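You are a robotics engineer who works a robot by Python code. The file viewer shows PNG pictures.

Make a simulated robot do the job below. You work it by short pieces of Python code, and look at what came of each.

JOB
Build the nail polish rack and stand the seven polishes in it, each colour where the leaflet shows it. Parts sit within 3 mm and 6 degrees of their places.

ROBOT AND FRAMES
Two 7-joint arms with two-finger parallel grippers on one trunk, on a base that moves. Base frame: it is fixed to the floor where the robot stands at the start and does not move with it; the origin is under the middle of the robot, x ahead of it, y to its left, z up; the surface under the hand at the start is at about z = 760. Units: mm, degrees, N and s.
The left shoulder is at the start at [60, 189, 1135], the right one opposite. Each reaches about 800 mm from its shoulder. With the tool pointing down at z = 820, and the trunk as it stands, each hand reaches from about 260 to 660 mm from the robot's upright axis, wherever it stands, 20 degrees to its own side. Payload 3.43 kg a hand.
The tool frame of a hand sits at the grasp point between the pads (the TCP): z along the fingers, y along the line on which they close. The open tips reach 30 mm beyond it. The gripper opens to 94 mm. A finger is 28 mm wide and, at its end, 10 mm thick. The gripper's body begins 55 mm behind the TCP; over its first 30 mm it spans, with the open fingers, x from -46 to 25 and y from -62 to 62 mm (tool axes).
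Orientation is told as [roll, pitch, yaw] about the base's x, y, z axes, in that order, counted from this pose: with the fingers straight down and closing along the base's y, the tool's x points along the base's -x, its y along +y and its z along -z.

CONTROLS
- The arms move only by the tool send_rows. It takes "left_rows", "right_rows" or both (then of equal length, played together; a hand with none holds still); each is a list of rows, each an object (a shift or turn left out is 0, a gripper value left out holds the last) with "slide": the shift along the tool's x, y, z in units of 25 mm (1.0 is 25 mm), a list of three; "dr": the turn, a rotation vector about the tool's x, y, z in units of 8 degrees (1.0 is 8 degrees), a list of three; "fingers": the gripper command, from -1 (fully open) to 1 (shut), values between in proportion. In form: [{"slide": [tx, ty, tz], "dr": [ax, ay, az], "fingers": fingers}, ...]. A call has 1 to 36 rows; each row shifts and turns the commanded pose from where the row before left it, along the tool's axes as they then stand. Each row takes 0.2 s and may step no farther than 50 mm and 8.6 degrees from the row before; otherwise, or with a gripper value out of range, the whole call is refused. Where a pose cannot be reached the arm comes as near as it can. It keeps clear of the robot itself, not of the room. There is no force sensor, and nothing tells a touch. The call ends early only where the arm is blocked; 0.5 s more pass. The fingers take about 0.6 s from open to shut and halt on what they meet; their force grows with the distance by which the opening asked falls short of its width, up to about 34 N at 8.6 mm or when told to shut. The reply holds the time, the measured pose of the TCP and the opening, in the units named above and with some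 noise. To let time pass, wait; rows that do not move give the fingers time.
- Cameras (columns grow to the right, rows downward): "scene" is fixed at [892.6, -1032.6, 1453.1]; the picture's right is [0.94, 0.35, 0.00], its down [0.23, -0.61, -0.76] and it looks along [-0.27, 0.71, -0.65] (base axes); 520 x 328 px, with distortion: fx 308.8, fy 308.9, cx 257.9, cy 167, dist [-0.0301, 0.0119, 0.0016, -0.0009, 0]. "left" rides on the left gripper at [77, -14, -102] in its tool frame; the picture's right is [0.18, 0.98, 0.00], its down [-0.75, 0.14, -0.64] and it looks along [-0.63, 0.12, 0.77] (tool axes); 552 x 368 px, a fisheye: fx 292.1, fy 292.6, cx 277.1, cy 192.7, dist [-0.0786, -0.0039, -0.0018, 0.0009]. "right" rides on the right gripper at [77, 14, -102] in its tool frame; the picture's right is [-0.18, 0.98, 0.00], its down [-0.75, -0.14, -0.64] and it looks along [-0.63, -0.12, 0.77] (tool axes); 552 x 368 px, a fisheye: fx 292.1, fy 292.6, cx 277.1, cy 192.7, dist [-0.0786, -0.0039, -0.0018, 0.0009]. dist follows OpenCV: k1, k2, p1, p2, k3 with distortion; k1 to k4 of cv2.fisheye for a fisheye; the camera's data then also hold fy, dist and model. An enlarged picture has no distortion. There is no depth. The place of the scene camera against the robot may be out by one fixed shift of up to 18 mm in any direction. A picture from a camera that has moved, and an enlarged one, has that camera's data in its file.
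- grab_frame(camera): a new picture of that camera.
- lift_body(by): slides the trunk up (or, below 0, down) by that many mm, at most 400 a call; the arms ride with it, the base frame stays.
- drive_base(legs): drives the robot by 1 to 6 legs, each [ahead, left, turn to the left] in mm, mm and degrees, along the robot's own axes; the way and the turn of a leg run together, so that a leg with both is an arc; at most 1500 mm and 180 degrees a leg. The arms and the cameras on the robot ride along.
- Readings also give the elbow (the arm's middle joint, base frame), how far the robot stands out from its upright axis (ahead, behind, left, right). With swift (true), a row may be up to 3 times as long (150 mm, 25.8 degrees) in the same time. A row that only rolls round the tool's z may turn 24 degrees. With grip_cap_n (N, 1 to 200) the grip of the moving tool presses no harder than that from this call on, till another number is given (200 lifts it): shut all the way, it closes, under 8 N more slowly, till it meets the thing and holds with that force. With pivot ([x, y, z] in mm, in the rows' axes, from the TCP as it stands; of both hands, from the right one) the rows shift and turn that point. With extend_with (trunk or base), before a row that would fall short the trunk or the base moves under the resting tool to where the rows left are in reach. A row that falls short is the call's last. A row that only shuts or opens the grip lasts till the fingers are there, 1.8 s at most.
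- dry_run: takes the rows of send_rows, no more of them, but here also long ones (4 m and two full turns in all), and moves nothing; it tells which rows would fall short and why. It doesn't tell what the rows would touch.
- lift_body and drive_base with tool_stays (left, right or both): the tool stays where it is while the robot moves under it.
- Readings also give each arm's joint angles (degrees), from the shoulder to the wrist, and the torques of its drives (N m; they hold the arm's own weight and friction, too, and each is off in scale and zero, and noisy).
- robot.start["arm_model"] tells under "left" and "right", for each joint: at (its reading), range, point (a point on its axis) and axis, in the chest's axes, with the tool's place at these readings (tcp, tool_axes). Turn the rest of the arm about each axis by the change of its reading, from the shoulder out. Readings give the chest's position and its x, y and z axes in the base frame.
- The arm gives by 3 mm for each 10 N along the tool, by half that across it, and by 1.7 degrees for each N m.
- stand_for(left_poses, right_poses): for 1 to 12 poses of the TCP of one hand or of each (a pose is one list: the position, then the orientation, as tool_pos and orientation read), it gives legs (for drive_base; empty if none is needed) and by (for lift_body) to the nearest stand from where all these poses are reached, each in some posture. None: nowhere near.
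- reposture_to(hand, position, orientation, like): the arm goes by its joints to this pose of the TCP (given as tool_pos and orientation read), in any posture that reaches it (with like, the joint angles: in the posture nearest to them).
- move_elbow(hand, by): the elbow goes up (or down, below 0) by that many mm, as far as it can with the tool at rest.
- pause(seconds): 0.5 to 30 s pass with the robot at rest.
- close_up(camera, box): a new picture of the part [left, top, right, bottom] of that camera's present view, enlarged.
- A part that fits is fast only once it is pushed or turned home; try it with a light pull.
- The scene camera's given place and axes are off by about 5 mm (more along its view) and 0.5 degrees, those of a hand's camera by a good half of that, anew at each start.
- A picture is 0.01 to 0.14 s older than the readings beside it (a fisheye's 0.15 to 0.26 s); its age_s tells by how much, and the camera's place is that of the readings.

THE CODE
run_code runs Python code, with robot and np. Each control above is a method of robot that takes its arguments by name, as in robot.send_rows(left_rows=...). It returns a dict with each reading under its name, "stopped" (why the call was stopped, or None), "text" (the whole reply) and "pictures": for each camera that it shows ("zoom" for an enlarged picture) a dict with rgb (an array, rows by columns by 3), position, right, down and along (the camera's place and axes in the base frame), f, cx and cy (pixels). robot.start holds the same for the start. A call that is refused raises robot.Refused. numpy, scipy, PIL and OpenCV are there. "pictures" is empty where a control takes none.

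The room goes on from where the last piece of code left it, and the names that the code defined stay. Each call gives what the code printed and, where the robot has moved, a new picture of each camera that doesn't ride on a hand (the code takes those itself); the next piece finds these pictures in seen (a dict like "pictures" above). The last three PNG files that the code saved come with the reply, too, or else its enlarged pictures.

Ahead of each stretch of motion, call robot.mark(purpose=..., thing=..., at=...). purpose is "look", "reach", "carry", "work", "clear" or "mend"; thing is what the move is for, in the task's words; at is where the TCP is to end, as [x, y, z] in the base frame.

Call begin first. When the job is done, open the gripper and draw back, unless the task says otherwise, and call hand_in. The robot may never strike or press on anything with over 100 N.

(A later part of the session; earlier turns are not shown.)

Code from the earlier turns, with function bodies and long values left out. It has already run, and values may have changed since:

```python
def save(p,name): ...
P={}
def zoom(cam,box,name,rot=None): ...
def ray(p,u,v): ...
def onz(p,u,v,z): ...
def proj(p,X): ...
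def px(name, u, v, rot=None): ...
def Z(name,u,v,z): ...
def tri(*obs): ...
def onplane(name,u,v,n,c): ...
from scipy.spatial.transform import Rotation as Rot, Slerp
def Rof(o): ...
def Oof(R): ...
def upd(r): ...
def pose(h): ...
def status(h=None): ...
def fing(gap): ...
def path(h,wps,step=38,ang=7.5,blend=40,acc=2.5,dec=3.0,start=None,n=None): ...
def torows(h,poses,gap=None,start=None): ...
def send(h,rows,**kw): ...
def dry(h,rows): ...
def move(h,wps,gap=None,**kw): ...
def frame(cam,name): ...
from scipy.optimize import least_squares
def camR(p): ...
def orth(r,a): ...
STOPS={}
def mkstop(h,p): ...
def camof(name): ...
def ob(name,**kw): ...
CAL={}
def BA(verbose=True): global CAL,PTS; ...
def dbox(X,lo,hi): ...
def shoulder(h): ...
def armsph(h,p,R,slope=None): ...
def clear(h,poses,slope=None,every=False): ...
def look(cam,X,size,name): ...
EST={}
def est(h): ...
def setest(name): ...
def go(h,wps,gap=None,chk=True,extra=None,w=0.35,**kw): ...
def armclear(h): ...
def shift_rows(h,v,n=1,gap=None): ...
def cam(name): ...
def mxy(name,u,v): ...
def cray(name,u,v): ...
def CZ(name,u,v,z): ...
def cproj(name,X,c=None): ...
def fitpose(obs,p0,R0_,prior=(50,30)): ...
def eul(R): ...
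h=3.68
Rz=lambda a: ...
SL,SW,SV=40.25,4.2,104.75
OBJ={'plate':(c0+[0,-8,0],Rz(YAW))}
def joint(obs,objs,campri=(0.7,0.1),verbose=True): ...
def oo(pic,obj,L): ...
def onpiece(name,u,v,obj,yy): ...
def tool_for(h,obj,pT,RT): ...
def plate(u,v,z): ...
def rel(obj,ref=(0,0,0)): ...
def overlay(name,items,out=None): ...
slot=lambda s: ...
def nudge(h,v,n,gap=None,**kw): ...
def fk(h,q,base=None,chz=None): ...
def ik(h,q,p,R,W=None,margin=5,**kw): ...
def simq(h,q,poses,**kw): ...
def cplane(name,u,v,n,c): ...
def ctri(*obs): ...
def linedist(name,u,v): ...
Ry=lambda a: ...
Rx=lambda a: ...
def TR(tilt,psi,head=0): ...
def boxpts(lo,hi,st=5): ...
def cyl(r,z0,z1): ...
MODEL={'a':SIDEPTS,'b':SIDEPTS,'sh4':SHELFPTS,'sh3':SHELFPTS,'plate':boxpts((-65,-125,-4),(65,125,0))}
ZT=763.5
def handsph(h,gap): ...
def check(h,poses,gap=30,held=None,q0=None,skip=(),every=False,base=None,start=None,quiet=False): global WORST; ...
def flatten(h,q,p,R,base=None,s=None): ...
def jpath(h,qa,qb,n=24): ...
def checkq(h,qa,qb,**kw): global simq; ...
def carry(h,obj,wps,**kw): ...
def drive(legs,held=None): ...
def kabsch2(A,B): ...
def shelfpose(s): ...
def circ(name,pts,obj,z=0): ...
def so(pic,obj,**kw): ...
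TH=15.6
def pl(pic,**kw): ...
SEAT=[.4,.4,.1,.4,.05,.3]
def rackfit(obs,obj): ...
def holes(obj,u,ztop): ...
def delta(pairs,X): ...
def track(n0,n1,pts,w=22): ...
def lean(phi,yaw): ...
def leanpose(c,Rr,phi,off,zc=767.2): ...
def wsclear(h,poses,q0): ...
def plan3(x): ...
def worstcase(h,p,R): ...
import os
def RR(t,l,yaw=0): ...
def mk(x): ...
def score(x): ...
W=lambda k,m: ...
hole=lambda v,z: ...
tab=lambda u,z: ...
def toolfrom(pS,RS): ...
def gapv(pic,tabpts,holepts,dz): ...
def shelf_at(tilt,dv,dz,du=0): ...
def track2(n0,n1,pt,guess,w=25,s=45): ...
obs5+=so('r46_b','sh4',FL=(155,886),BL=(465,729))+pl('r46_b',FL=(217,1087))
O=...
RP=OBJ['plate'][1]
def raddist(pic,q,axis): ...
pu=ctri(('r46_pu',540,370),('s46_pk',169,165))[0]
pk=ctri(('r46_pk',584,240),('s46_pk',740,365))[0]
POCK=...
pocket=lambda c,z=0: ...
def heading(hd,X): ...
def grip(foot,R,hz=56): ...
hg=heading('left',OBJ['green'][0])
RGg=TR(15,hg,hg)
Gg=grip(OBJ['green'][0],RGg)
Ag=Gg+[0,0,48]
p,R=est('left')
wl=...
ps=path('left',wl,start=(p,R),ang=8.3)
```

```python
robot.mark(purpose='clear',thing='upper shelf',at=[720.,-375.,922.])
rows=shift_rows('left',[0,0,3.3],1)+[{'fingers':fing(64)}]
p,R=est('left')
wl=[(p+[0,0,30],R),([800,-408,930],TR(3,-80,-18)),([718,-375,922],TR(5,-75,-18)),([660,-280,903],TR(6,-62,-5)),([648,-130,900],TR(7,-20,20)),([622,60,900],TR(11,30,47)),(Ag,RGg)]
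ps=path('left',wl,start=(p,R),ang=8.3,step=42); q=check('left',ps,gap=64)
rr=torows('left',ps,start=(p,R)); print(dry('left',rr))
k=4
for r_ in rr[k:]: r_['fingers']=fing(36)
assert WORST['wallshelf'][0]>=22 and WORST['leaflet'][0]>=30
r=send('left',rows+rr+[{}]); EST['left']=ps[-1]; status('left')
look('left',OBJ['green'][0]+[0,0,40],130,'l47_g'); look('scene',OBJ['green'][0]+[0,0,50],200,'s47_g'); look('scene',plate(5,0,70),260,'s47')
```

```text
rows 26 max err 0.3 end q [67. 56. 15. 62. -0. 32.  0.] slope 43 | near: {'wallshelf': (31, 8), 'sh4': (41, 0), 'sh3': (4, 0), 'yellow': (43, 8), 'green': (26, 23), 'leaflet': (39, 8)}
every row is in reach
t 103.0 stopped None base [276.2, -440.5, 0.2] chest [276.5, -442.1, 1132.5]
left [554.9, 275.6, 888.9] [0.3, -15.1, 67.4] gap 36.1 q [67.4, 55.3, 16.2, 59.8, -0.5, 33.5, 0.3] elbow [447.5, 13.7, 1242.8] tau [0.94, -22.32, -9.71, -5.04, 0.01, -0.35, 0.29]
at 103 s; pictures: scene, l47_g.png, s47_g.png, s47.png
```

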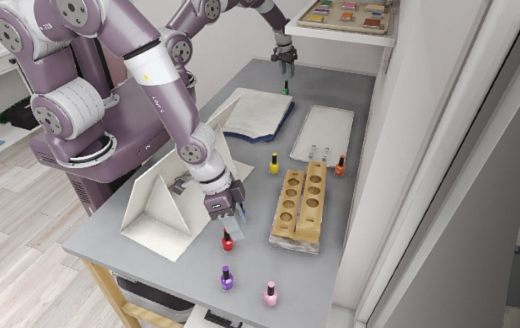

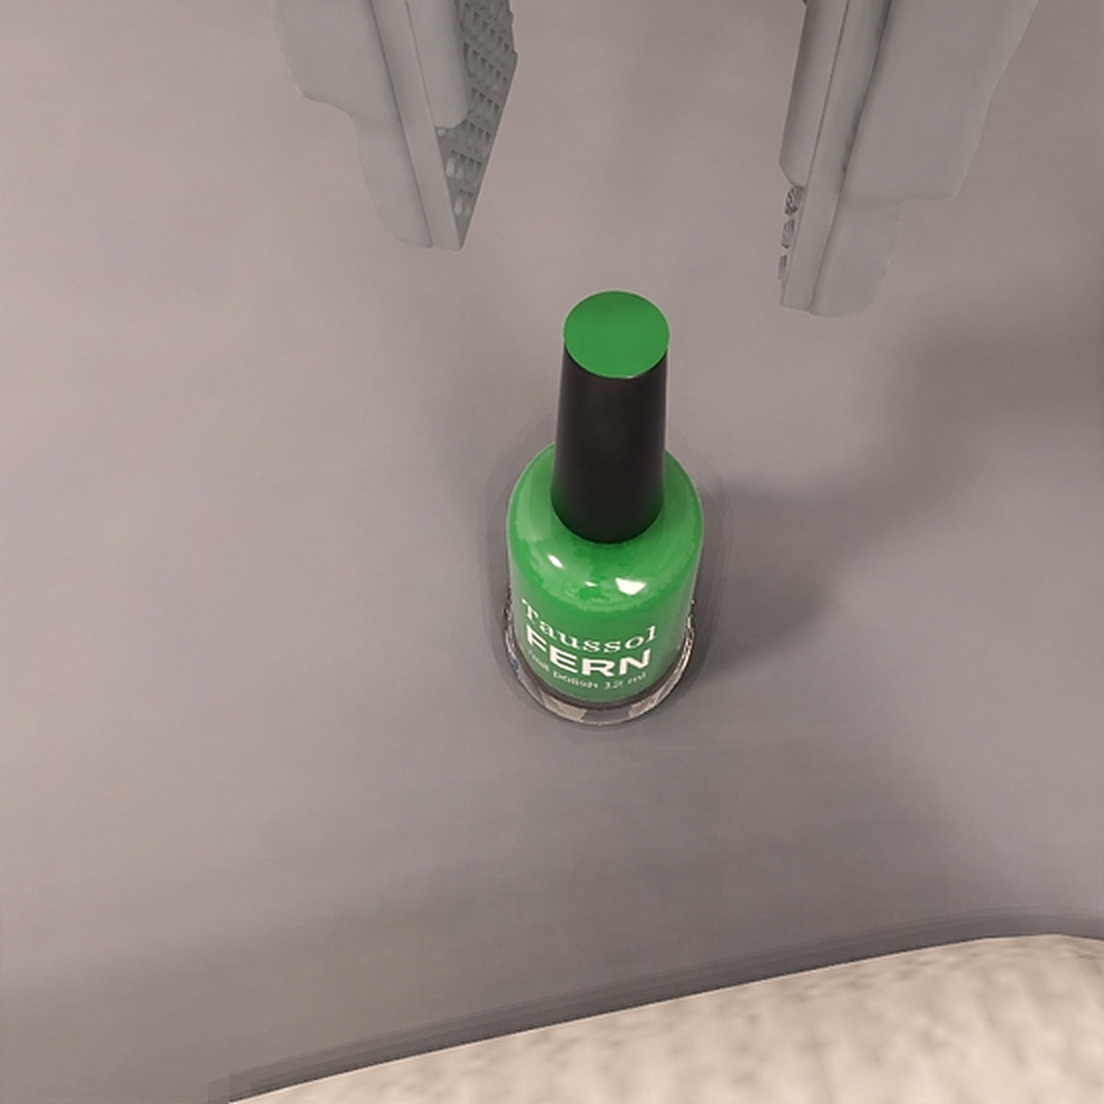

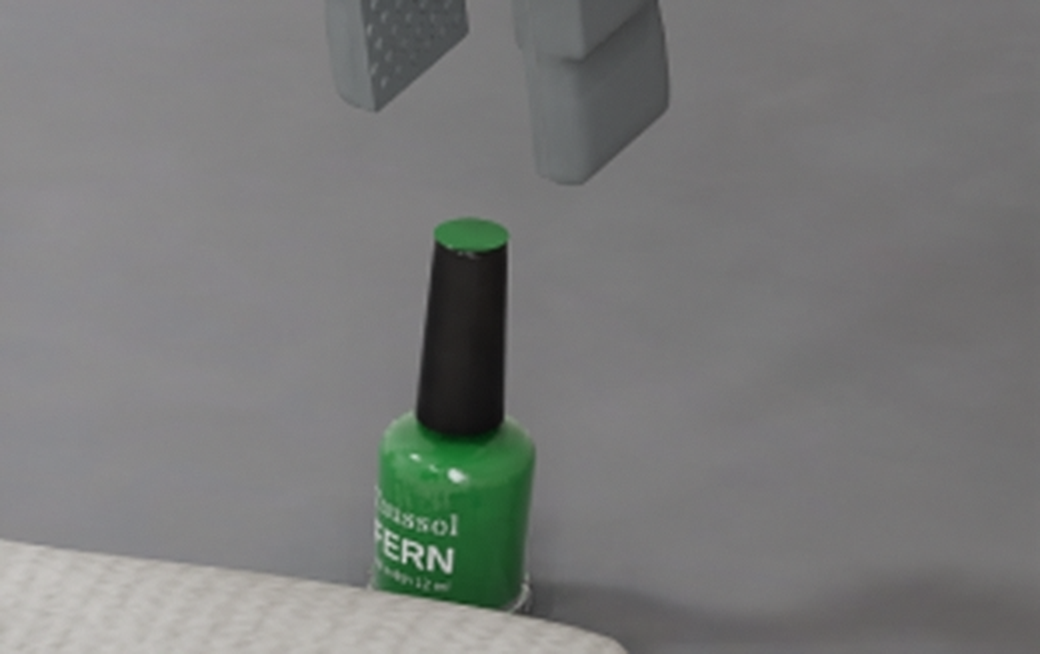

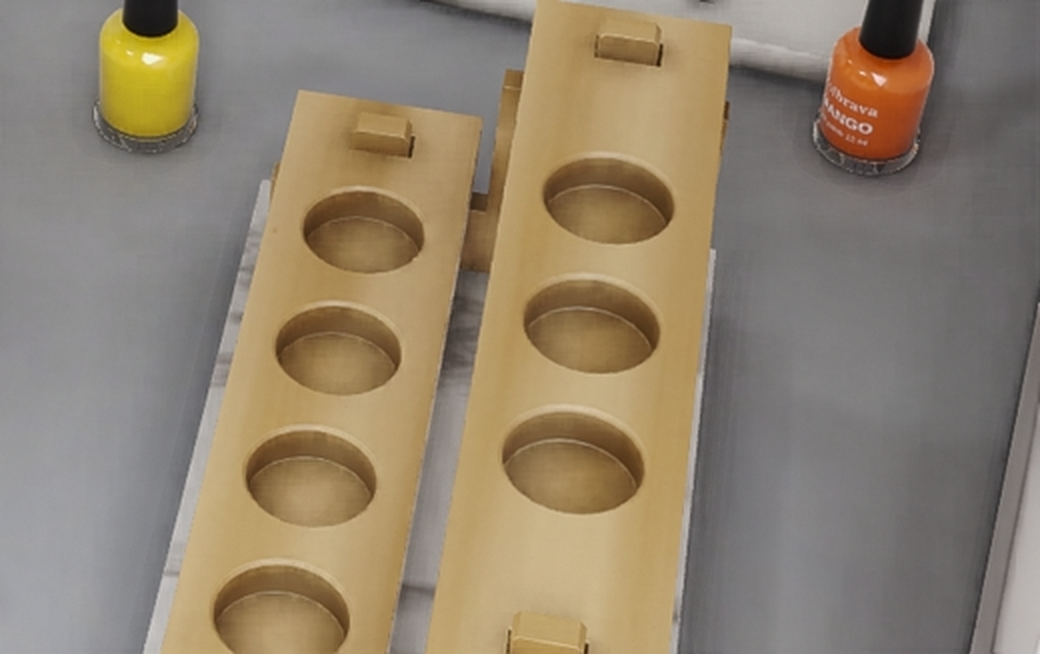

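```python
print(ctri(('l47_g',616.5,334),('s47_g',472,234)),CZ('l47_g',616.5,334,835),CZ('s47_g',472,234,835))
for nm,ob_,L in [('pink','sh3',[(500,460),(530,415),(575,403),(625,424),(647,466),(622,503),(575,515),(525,497)]),('purple','sh3',[(521,320),(550,281),(595,271),(641,290),(663,328),(640,362),(595,374),(545,357)]),('blue','sh3',[(540,195),(568,159),(610,150),(655,168),(677,203),(655,234),(610,245),(563,229)]),
   ('yellow','sh4',[(243,472),(270,435),(313,423),(357,441),(379,481),(357,514),(310,527),(262,508)]),('orange','sh4',[(274,344),(298,310),(340,298),(383,316),(403,352),(383,383),(338,395),(293,378)]),('red','sh4',[(301,226),(325,194),(365,184),(407,200),(426,233),(405,263),(363,274),(319,258)])]:
    print(nm,circ('s47',L,ob_,0))
print(sorted([f for f in os.listdir('.') if f.endswith('.png')],key=os.path.getmtime)[:45])
```

```text
(array([554.9, 276.8, 838.2]), [0.4, 0.4]) [555.9 279.6 835. ] [553.  283.1 835. ]
pink (array([  0.2, -45.2]), np.float64(17.16))
purple (array([0.3, 1. ]), np.float64(17.23))
blue (array([ 0.3, 46.8]), np.float64(17.23))
yellow (array([ -0.2, -22.4]), np.float64(17.01))
orange (array([-0. , 23.9]), np.float64(16.99))
red (array([ 0.1, 69.7]), np.float64(17.08))
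['left0.png', 'right0.png', 'z1.png', 'a.png', 'b.png', 'c.png', 's_tray.png', 's_base.png', 's_pol.png', 's_top.png', 's_leaf.png', 'l_tray.png', 's_rob.png', 's_end.png', 'r_floor.png', 's_sides.png', 's_slot2.png', 's_slot1.png', 'left1.png', 'right1.png', 'c2.png', 'right2.png', 'left2.png', 'r2_base.png', 'r2_tray.png', 'r2_leaf.png', 'r2_fA.png', 'r2_fB.png', 's2_hand.png', 'r3_sides.png', 's3_arm.png', 'right3.png', 'r3_slot.png', 'r3_shelves.png', 's3_hand.png', 'r4_a.png', 's4_a.png', 'r4_b.png', 'r5_a.png', 's5_a.png', 's5_tray.png', 's5_base.png', 'right5.png', 'r6_a.png', 's6_a.png']
at 103 s; pictures: none, as the robot has not moved
```

View /workdir/runs/start0/r2_leaf.png

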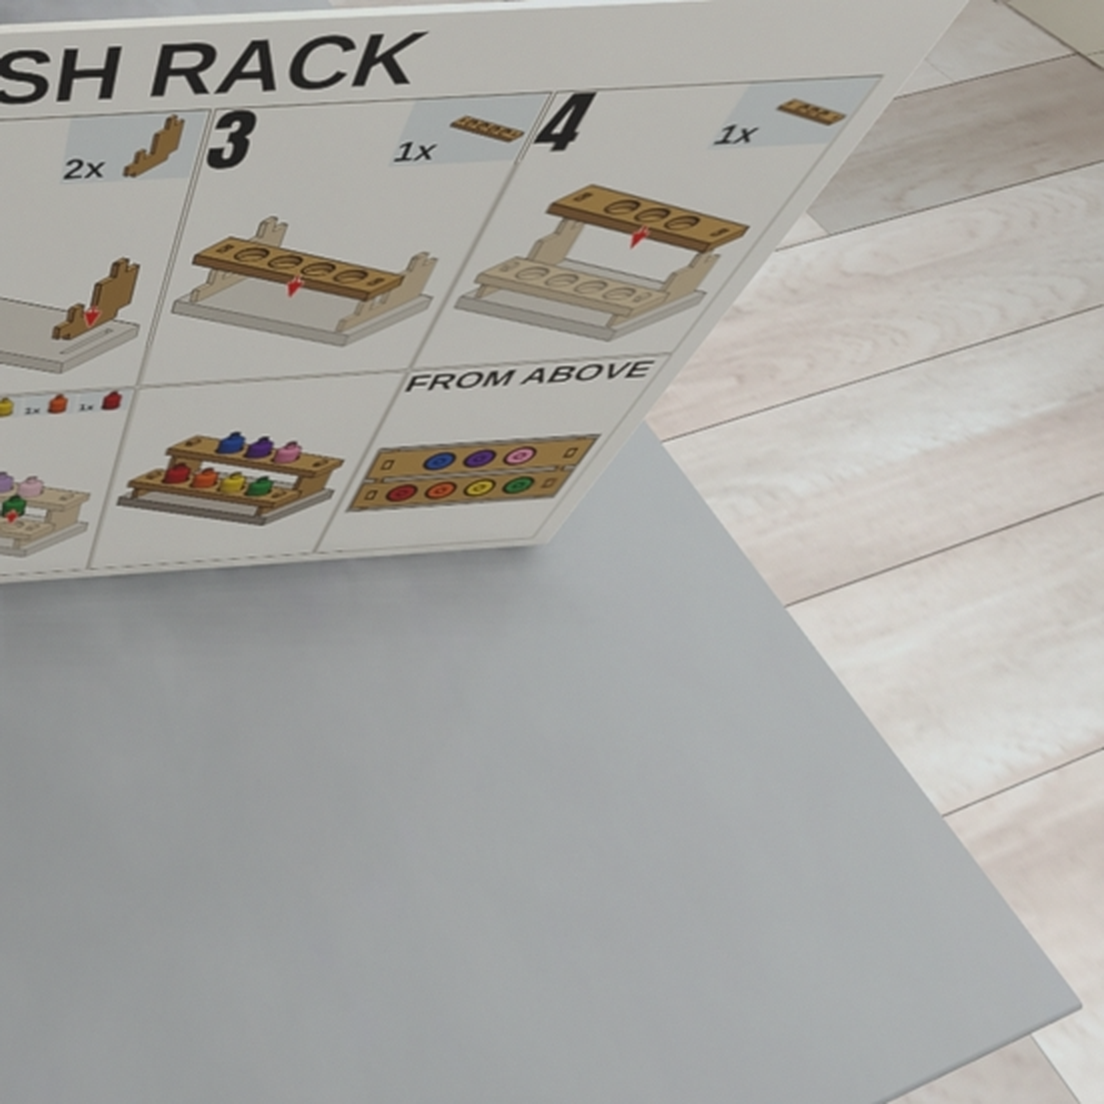

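View /workdir/runs/start0/b.png

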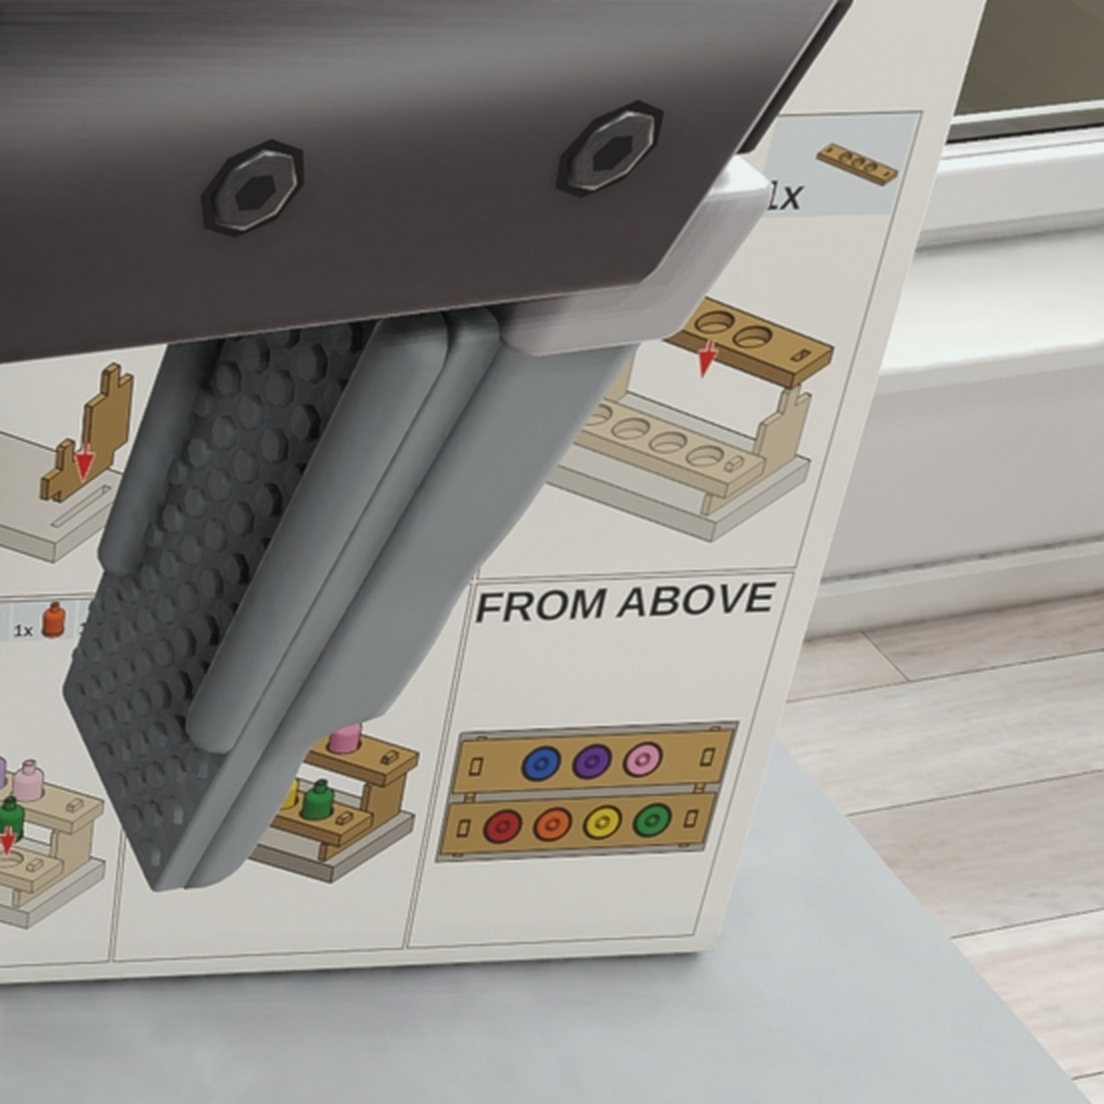

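View /workdir/runs/start0/c2.png

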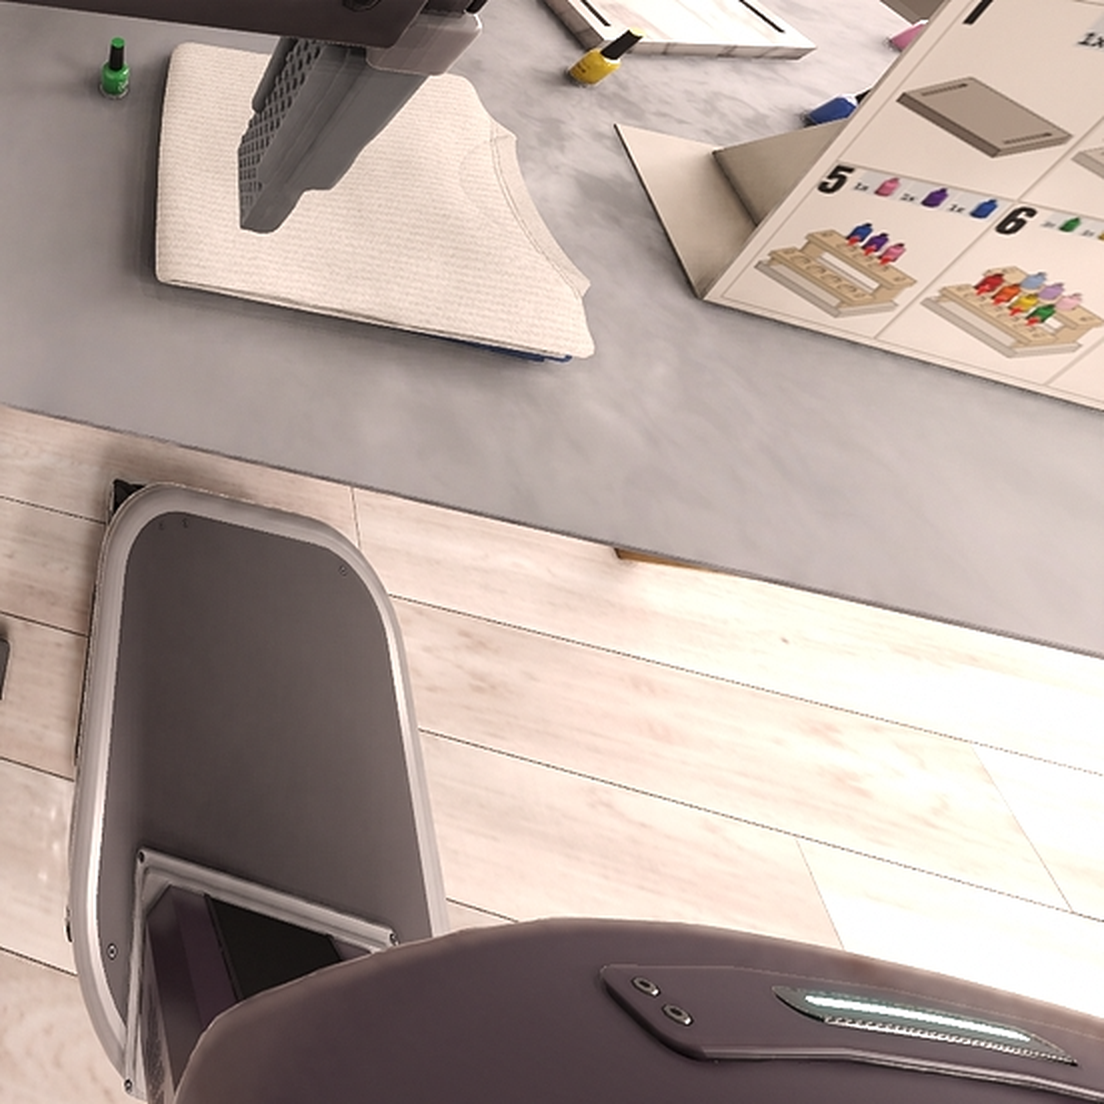

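```python
POCK={'pink':('sh3',-45.6),'purple':('sh3',0.5),'blue':('sh3',46.4),'green':('sh4',-68.7),'yellow':('sh4',-22.7),'orange':('sh4',23.3),'red':('sh4',69.3)}
OBJ['green']=(np.array([555.6,279.0,ZT]),np.eye(3))
print(MODEL['pink'].min(0),MODEL['pink'].max(0))
TL=12
c='pink'; Rp=TR(TL,-5,-5); G=grip(OBJ[c][0],Rp); p,R=est('right'); print(p,Oof(R),pose('right')[0])
wr=[(G+[-12,6,52],Rp),(G,Rp)]
ps=path('right',wr,start=(p,R),blend=30); q=check('right',ps,gap=36,every=True)
Rq=TR(TL,15,15); Hh=grip(pocket(c,3.5),Rq)
wc=[(G+[0,0,70],Rp),(grip(pocket(c,26)+RP@np.array([-8,-85,0]),TR(TL,10,10)),TR(TL,10,10)),(Hh+[0,0,20],Rq),(Hh,Rq)]
ps2=path('right',wc,start=(G,Rp),blend=[45,45,14],step=32); q2=check('right',ps2,gap=15,held=c,q0=q,start=(G,Rp),every=True)
print(dry('right',torows('right',ps+ps2,start=(p,R))))
```

```text
[-16.5 -16.5   0. ] [16.5 16.5 73. ]
[ 698.2 -624.4  917.1] [ -7.4 -18.7  21.2] [ 697.8 -624.8  916. ]
0 [ 703.2 -627.7  915.7] q [ -0.   3.  56.  98. -10.   3.  -8.] err 0.0 slope 67 {}
1 [ 718.2 -637.8  911.6] q [  1.  10.  50.  98.  -5.   4. -11.] err 0.1 slope 67 {}
2 [ 743.1 -654.6  904.6] q [  4.  17.  45.  92.  -0.   9. -11.] err 0.0 slope 65 {}
3 [ 768.1 -671.4  897.6] q [ 6. 24. 42. 85.  1. 15. -8.] err 0.1 slope 61 {}
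4 [ 785.9 -683.1  887.2] q [ 7. 30. 39. 80.  1. 20. -3.] err 0.0 slope 58 {'pink': 23}
5 [ 798.1 -690.4  861.9] q [ 8. 35. 39. 75.  2. 19. -5.] err 0.0 slope 59 {'pink': 6}
6 [ 802.  -692.4  844.8] q [ 8. 39. 39. 73.  2. 18. -5.] err 0.0 slope 60 {'pink': 7}
7 [ 803.4 -693.   839.1] q [ 8. 40. 38. 72.  2. 18. -5.] err 0.1 slope 60 {'pink': 6}
rows 8 max err 0.1 end q [ 8. 40. 38. 72.  2. 18. -5.] slope 60 | near: {'pink': (6, 7)}
0 [ 803.4 -693.   845.3] q [ 8. 39. 38. 72.  2. 19. -5.] err 0.1 slope 59 {'held-table': 6}
1 [ 803.4 -693.   864. ] q [ 8. 36. 38. 74.  2. 20. -5.] err 0.0 slope 58 {'held-table': 25}
2 [ 804.4 -688.8  894.6] q [ 8. 32. 37. 76.  1. 23. -4.] err 0.0 slope 55 {}
3 [ 809.3 -668.6  917.3] q [ 5. 30. 35. 76.  1. 26. -3.] err 0.0 slope 52 {}
4 [ 816.1 -641.2  930.4] q [ 2. 29. 34. 76.  1. 29. -3.] err 0.0 slope 49 {}
5 [ 823. -613.  942.] q [-1. 30. 33. 75.  1. 31. -2.] err 0.0 slope 47 {}
6 [ 829.8 -584.8  953.6] q [-5. 30. 31. 73.  1. 34. -2.] err 0.0 slope 44 {}
7 [ 835.1 -555.5  962.7] q [-8. 31. 30. 71.  1. 36. -2.] err 0.0 slope 42 {'held-b': 19, 'held-sh3': 20}
8 [ 837.5 -524.8  967.4] q [-11.  33.  28.  69.  -0.  38.   0.] err 0.0 slope 40 {'held-b': 17, 'held-sh3': 24}
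9 [ 836.9 -493.6  967.4] q [-15.  34.  28.  68.  -1.  39.   2.] err 0.0 slope 39 {'held-b': 19, 'held-sh3': 24}
10 [ 835.8 -467.8  965.2] q [-18.  36.  27.  66.  -1.  40.   4.] err 0.0 slope 39 {'held-sh3': 22}
11 [ 835.6 -462.5  951.7] q [-18.  37.  27.  65.  -1.  38.   4.] err 0.2 slope 40 {'held-sh3': 9}
12 [ 835.6 -462.5  946.5] q [-18.  38.  28.  65.  -1.  38.   4.] err 0.0 slope 40 {'held-sh3': 4}
rows 13 max err 0.2 end q [-18.  38.  28.  65.  -1.  38.   4.] slope 40 | near: {'held-table': (6, 0), 'held-b': (17, 8), 'held-sh3': (4, 12)}
every row is in reach
at 103 s; pictures: scene
```

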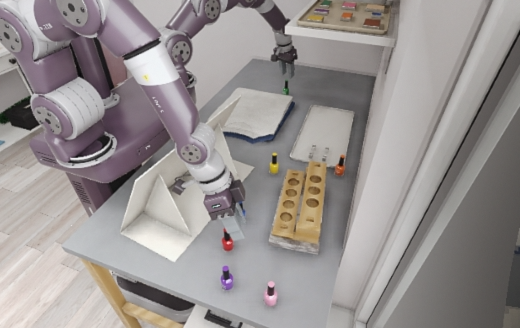

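```python
robot.mark(purpose='reach',thing='pink polish',at=[float(v) for v in G])
go('right',wr,gap=36,blend=30,extra=[{}])
look('right',OBJ[c][0]+[0,0,45],110,'r48'); look('scene',OBJ[c][0]+[0,0,45],160,'s48')
```

```text
reading - aim [ 0.14  0.44 -1.66] [0.11 0.09 0.02] rows 8
t 105.2 stopped None base [276.2, -440.5, 0.2] chest [278.6, -442.6, 1132.2]
right [803.5, -692.6, 837.4] [0.1, -11.9, -5.0] gap 35.5 q [8.0, 37.3, 42.8, 69.0, 2.4, 18.9, -5.0] elbow [590.0, -668.0, 1253.8] tau [0.02, -14.05, -8.99, -3.73, -0.09, -0.35, 0.0]
forearm slope 59.1
at 105 s; pictures: scene, r48.png, s48.png
```

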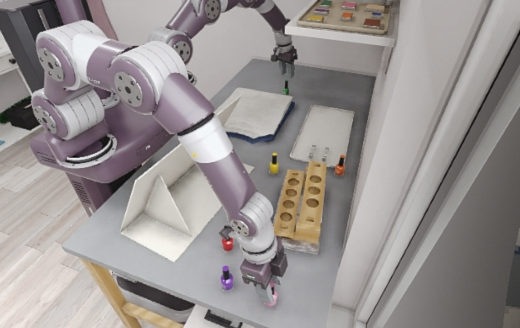

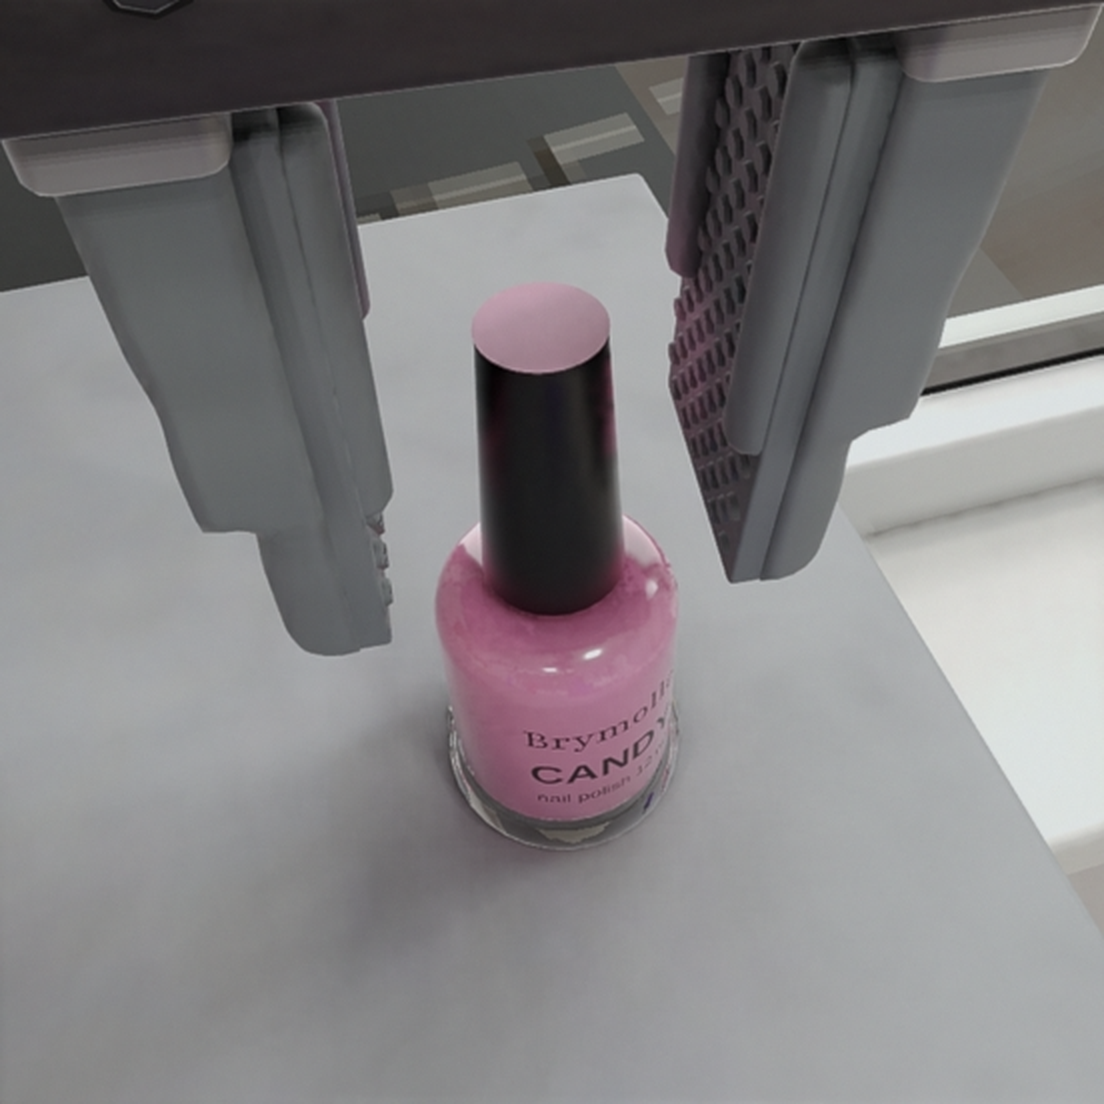

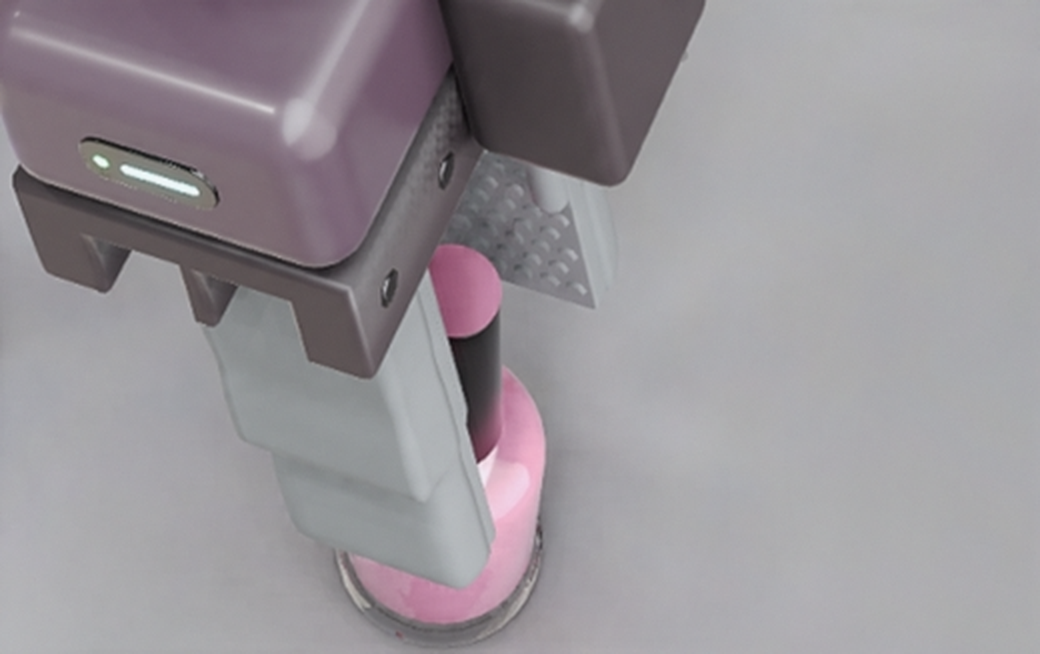

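```python
def intool(pic,X):
    hd=camof(pic); k=mkstop(hd,P[pic]); tp,tR=CAL['T'].get(k,(STOPS[k]['p'],STOPS[k]['R'])); return tR.T@(X-tp)
X=CZ('r48',541,328,835); print(X,intool('r48',X),'grip point',intool('r48',X-[0,0,15.5]))
e=intool('r48',X-[0,0,15.5])
p,R=est('right'); dv=R@np.array([0,e[1],0])
if abs(e[1])<3 and abs(e[0])<4:
    rows=shift_rows('right',dv,1,gap=24) if abs(e[1])>0.7 else []
    r=send('right',rows+[{'fingers':1.0}]*2,grip_cap_n=22); status('right')
    robot.mark(purpose='carry',thing='pink polish',at=[float(v) for v in Hh])
    r=send('right',shift_rows('right',[0,0,14],2)+[{}]); status('right')
    OBJ[c]=(OBJ[c][0]+[0,0,14],np.eye(3))
    look('right',OBJ[c][0]+[0,0,35],110,'r49'); look('scene',OBJ[c][0]+[0,0,25],160,'s49')
```

```text
[ 808.9 -693.7  835. ] [-5.1 -1.   3.6] grip point [-1.9 -1.  18.7]
t 106.8 stopped None base [276.2, -440.5, 0.2] chest [278.3, -442.4, 1132.3]
right [804.0, -693.3, 836.8] [0.2, -11.7, -5.0] gap 14.9 q [8.2, 37.4, 42.6, 68.9, 3.2, 19.2, -6.0] elbow [594.1, -671.3, 1255.4] tau [0.14, -12.94, -8.65, -3.78, -0.09, -0.33, 0.0]
t 107.6 stopped None base [276.2, -440.5, 0.2] chest [278.5, -442.5, 1132.2]
right [803.2, -693.7, 851.3] [0.2, -11.8, -5.0] gap 14.9 q [8.2, 35.2, 42.3, 70.2, 3.0, 20.4, -5.8] elbow [588.3, -670.8, 1262.2] tau [0.32, -13.25, -9.76, -4.5, -0.01, -0.22, -0.04]
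at 108 s; pictures: scene, r49.png, s49.png
```

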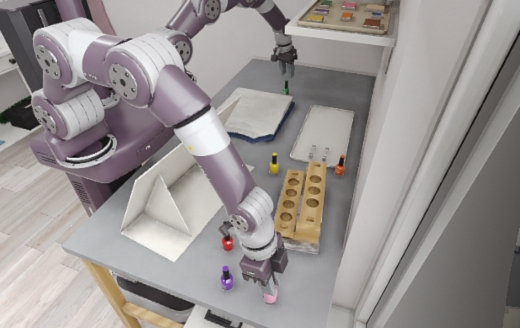

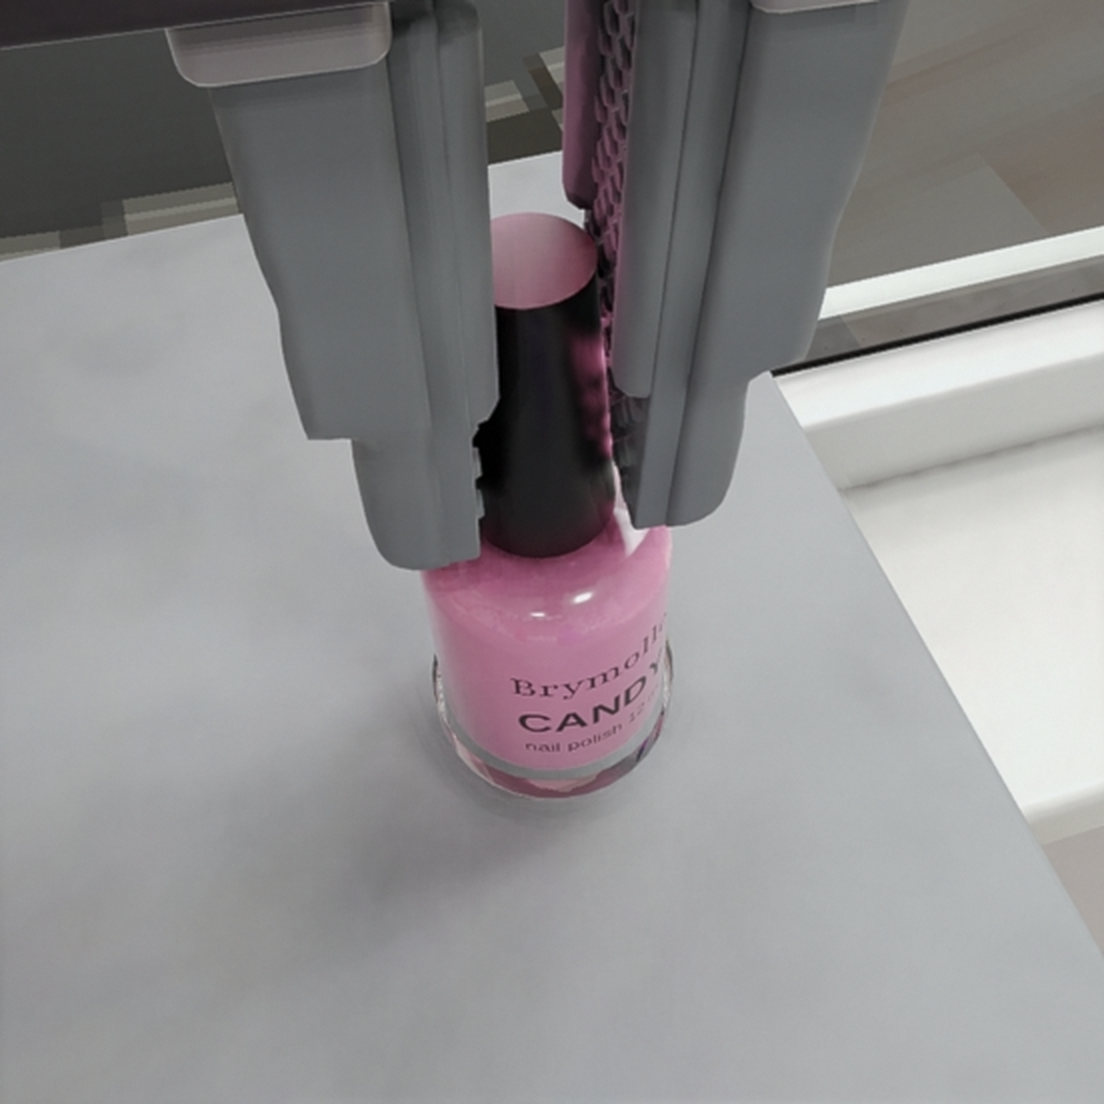

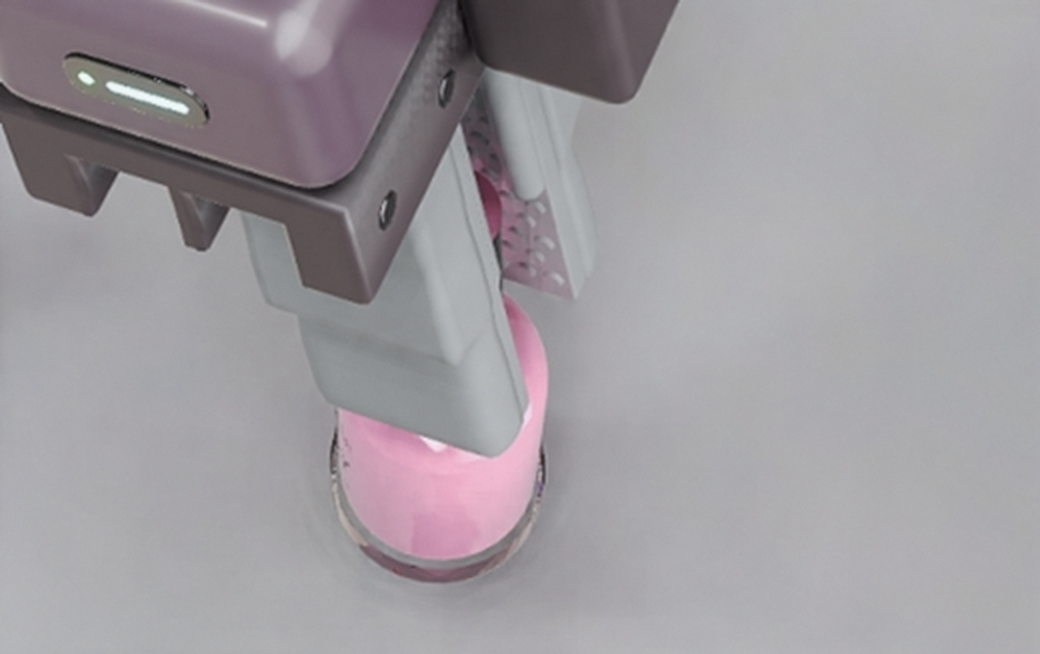

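```python
PZ=np.array([0,.4,1,4.6,5.2,28,31,33.5,35.3,36,36.01,71.5]); PR=np.array([15.0,15.6,15.9,15.9,14.85,14.85,14.2,12.5,10,8.4,8.4,6.85])
ZZ=np.unique(np.r_[PZ,np.linspace(0,71.5,144)]); RRR=np.interp(ZZ,PZ,PR)
def rayw(pic,q,dT=None):
    o,d=cray(pic,*q); return (o+dT,d) if dT is not None else (o,d)
def silres(o,d,p,R,part):
    ol=R.T@(o-p); dl=R.T@d; m={'foot':ZZ<=5,'body':(ZZ>5)&(ZZ<=36),'cap':ZZ>36,'top':ZZ>=71.4}[part]
    t=(ZZ[m]-ol[2])/dl[2]; return float((np.linalg.norm(ol[:2]+t[:,None]*dl[:2],axis=1)-RRR[m]).min())
def bfit(obs,p0,pk0=None,sig=(4,4,1.0,2,2),psig=(1.5,1.5,.5),verbose=True):
    """obs: pic -> {part:[pixels]}; parts foot, body, cap, top (bottle), rim (pocket, outer edge), lip (inner edge)"""
    rays=[(n,k,cray(n,*q)) for n,D in obs.items() for k,L in D.items() for q in L]; hp=sorted({camof(n) for n in obs if camof(n)!='scene'})
    def un(x): return p0+x[:3],Rot.from_rotvec(np.radians([x[3],x[4],0])).as_matrix(),(pk0+x[5:8] if pk0 is not None else None),{k:x[8+3*i:11+3*i] for i,k in enumerate(hp)}
    sg=np.r_[sig,psig,[.7]*3*len(hp)]
    def f(x):
        p,R,pk,T=un(x); out=[]
        for n,k,(o,d) in rays:
            o=o+T.get(camof(n),0)
            if k in('rim','lip'):
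                z=pk[2]-(0 if k=='rim' else 1.0); out.append(np.linalg.norm((o+d*(z-o[2])/d[2]-pk)[:2])-(17.25 if k=='rim' else 16.2))
            else: out.append(silres(o,d,p,R,k))
        return np.r_[np.array(out)/.2,x/sg]
    s=least_squares(f,np.zeros(len(sg)),loss='soft_l1',f_scale=1.5); p,R,pk,T=un(s.x); C=np.linalg.inv(s.jac.T@s.jac)
    with np.printoptions(precision=2):
        if verbose: print('res',[(n,k,round(r*.2,2)) for (n,k,_),r in zip(rays,s.fun) if abs(r)>1.75],'rms',(s.fun[:len(rays)].std()*.2).round(2))
        print('foot',p,'tilt about x,y',s.x[3:5],'cam',T)
        if pk is not None:
            A=np.zeros((3,len(sg))); A[:,:3]=RP.T; A[:,5:8]=-RP.T; print('pocket',pk,'| foot - pocket (u,v,z)',RP.T@(p-pk),'sd',np.sqrt(np.diag(A@C@A.T)))
    return p,R,pk,T
b48=bfit({'r48':dict(foot=[(447,740),(680,735),(565,849),(490,826),(640,820)],body=[(435,612),(679,590)],top=[(472,329),(610,326),(541,282),(541,374)]),'s48':dict(foot=[(333,556),(544,548),(440,644),(370,619),(515,615)],top=[(502,290),(455,245),(462,337)])},np.array([808,-693.5,ZT]),sig=(4,4,.3,.05,.05))
b49=bfit({'r49':dict(foot=[(433,684),(676,678),(553,798),(478,773),(630,770)],top=[(598,256),(530,212),(528,308)]),'s49':dict(foot=[(329,470),(549,475),(438,582),(365,555),(515,553)],body=[(548,380)])},np.array([808,-693.5,ZT+14]))
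def hold(hd,pic,b):
    k=mkstop(hd,P[pic]); tp,tR=CAL['T'].get(k,(STOPS[k]['p'],STOPS[k]['R'])); tp=tp+b[3].get(hd,0); return tR.T@(b[0]-tp),tR.T@b[1][:,2]
print(hold('right','r48',b48),hold('right','r49',b49))
```

```text
res [('r48', 'foot', np.float64(-0.47)), ('r48', 'foot', np.float64(-0.48)), ('r48', 'foot', np.float64(0.47)), ('s48', 'foot', np.float64(0.39)), ('s48', 'top', np.float64(0.63)), ('s48', 'top', np.float64(-0.36))] rms 0.31
foot [ 807.8  -693.88  763.75] tilt about x,y [-0.04  0.02] cam {'right': array([ 2.46, -0.86, -2.93])}
res [('r49', 'foot', np.float64(-0.42)), ('r49', 'foot', np.float64(0.38)), ('r49', 'top', np.float64(0.54))] rms 0.25
foot [ 807.55 -694.08  777.47] tilt about x,y [0.22 1.03] cam {'right': array([ 2.09, -1.12, -0.63])}
(array([12.5, -0.7, 69.7]), array([-0.2,  0. , -1. ])) (array([13. , -0.1, 72.2]), array([-0.2,  0. , -1. ]))
at 108 s; pictures: none, as the robot has not moved
```

```python
CO={'pink':{'r48':dict(foot=[(447,740),(680,735),(565,849),(490,826),(640,820)],body=[(435,612),(679,590)],top=[(472,329),(610,326),(541,282),(541,374)]),
 's48':dict(foot=[(333,556),(544,548),(440,644),(370,619),(515,615)],top=[(502,290),(455,245),(462,337)]),
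 'r46_pk':dict(foot=[(287,745),(585,835),(465,908),(350,872),(545,886)],body=[(340,565),(640,610)],top=[(508,228),(660,258),(570,194),(600,286)]),
 's46_pk':dict(foot=[(642,575),(817,578)],body=[(650,490),(819,495)],top=[(698,365),(782,366),(740,326),(740,405)])},
 'purple':{'r46_pu':dict(foot=[(251,700),(520,805),(415,889),(300,820),(480,868)],body=[(305,550),(578,660)],top=[(466,350),(614,392),(515,302),(565,439)]),
 's46_pk':dict(foot=[(109,375),(280,372),(192,460),(135,437),(255,432)],body=[(105,305),(268,298)],top=[(130,166),(208,163),(170,130),(168,201)])}}
RY=[(b,n,k,cray(n,*q)) for b,D in CO.items() for n,E in D.items() for k,L in E.items() for q in L]
def setprof(H,rt,rf,cf,rb):
    global ZZ,RRR,HB
    PZ=np.array([0,cf,4.6,5.2,28,31,33.5,35.3,36,36.01,H]); PR=np.array([rf-cf,rf,rf,rb,rb,rb-.65,12.5,10,8.4,8.4,rt]); HB=H
    ZZ=np.r_[np.linspace(0,cf,4),np.linspace(cf+.1,4.6,8),np.linspace(5.2,36,63),np.linspace(36.01,H,60)]; RRR=np.interp(ZZ,PZ,PR)
def silres(o,d,p,R,part):
    ol=R.T@(o-p); dl=R.T@d; m={'foot':slice(0,12),'body':slice(12,75),'cap':slice(75,None),'top':slice(-1,None)}[part]
    t=(ZZ[m]-ol[2])/dl[2]; return float((np.linalg.norm(ol[:2]+t[:,None]*dl[:2],axis=1)-RRR[m]).min())
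x0=np.r_[71.5,6.85,15.9,.8,14.85,807.6,-693.5,700.3,-692.9,ZT,np.zeros(6)]; sg=np.r_[3,1,1,.5,1,5,5,5,5,.7,[.8]*6]
def f(x):
    y=x0+x; setprof(*y[:5]); out=[]
    for b,n,k,(o,d) in RY:
        p=np.r_[y[5:7] if b=='pink' else y[7:9],y[9]]; o=o+(y[10:13] if n=='r48' else y[13:16] if n[0]=='r' else 0); out.append(silres(o,d,p,np.eye(3),k)/.15)
    return np.r_[out,x/sg]
s=least_squares(f,np.zeros(len(x0)),loss='soft_l1',f_scale=1.5); y=x0+s.x; setprof(*y[:5])
with np.printoptions(precision=2): print(y,'rms',s.fun[:len(RY)].std()*.15); print([(n,k,round(float(r*.15),2)) for (b,n,k,_),r in zip(RY,s.fun) if abs(r)>2])
```

```text
[  73.15    7.01   15.65   -0.23   14.96  807.88 -693.68  701.3  -693.33  763.      0.77   -0.31   -0.65    1.94   -0.31    0.39] rms 0.22817064500762904
[('r48', 'body', 0.32), ('s48', 'foot', -0.45), ('r46_pk', 'foot', 0.44), ('r46_pk', 'foot', 1.06), ('r46_pk', 'top', 0.37), ('s46_pk', 'foot', 0.33)]
at 108 s; pictures: none, as the robot has not moved
```

```python
setprof(73.0,7.0,15.75,.15,14.95); ZB=763.2
b48=bfit({k:CO['pink'][k] for k in('r48','s48')},np.array([808,-693.5,ZB]),sig=(4,4,.3,.05,.05))
b49=bfit({'r49':dict(foot=[(433,684),(676,678),(553,798),(478,773),(630,770)],top=[(598,256),(530,212),(528,308)]),'s49':dict(foot=[(329,470),(549,475),(438,582),(365,555),(515,553)],body=[(548,380)])},np.array([808,-693.5,ZB+14]))
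print(hold('right','r48',b48),hold('right','r49',b49))
HF,HA=hold('right','r49',b49)
def over(c,z,R,HF,du=0,dv=0): return pocket(c,z)+RP@np.array([du,dv,0])-R@HF
p,R=est('right'); OBJ[c]=(p+R@HF,np.eye(3)); Rq=Rz(20)@R; Rm=Rz(15)@R; Hh=over(c,4,Rq,HF); print(Hh,(Rq@HA))
wc=[(p+[0,0,56],R),(over(c,26,Rm,HF,-8,-85),Rm),(Hh+[0,0,20],Rq),(Hh,Rq)]
ps2=path('right',wc,start=(p,R),blend=[45,45,14],step=32); q2=check('right',ps2,gap=15,held=c)
robot.mark(purpose='carry',thing='pink polish',at=[float(v) for v in Hh])
carry('right',c,wc,blend=[45,45,14],step=32,extra=[{}])
look('right',pocket(c,14),80,'r50'); look('scene',pocket(c,8),110,'s50')
```

```text
res [] rms 0.14
foot [ 807.8  -693.86  763.27] tilt about x,y [-0.    0.01] cam {'right': array([ 1.14, -0.55, -0.85])}
res [] rms 0.13
foot [ 807.49 -693.62  776.8 ] tilt about x,y [-0.16  0.28] cam {'right': array([ 1.21, -0.42, -0.08])}
(array([11.7, -0.8, 72.5]), array([-0.2,  0. , -1. ])) (array([12.4, -0.3, 73.6]), array([-0.2,  0. , -1. ]))
[ 836.6 -462.   946. ] [0. 0. 1.]
rows 13 max err 0.2 end q [-18.  37.  31.  62.  -1.  39.   4.] slope 39 | near: {'held-table': (20, 0), 'held-b': (17, 7), 'held-sh3': (4, 12)}
reading - aim [-0.1  -0.09 -0.4 ] [-0.08  0.15  0.09] rows 13
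t 111.1 stopped None base [276.2, -440.5, 0.2] chest [276.8, -440.9, 1132.8]
right [836.5, -462.1, 945.6] [0.0, -11.8, 15.1] gap 14.9 q [-18.9, 36.0, 30.6, 63.0, -1.1, 38.5, 4.8] elbow [574.8, -550.7, 1293.0] tau [0.22, -14.94, -10.55, -5.3, -0.03, -0.23, -0.04]
forearm slope 39.6
at 111 s; pictures: scene, r50.png, s50.png
```

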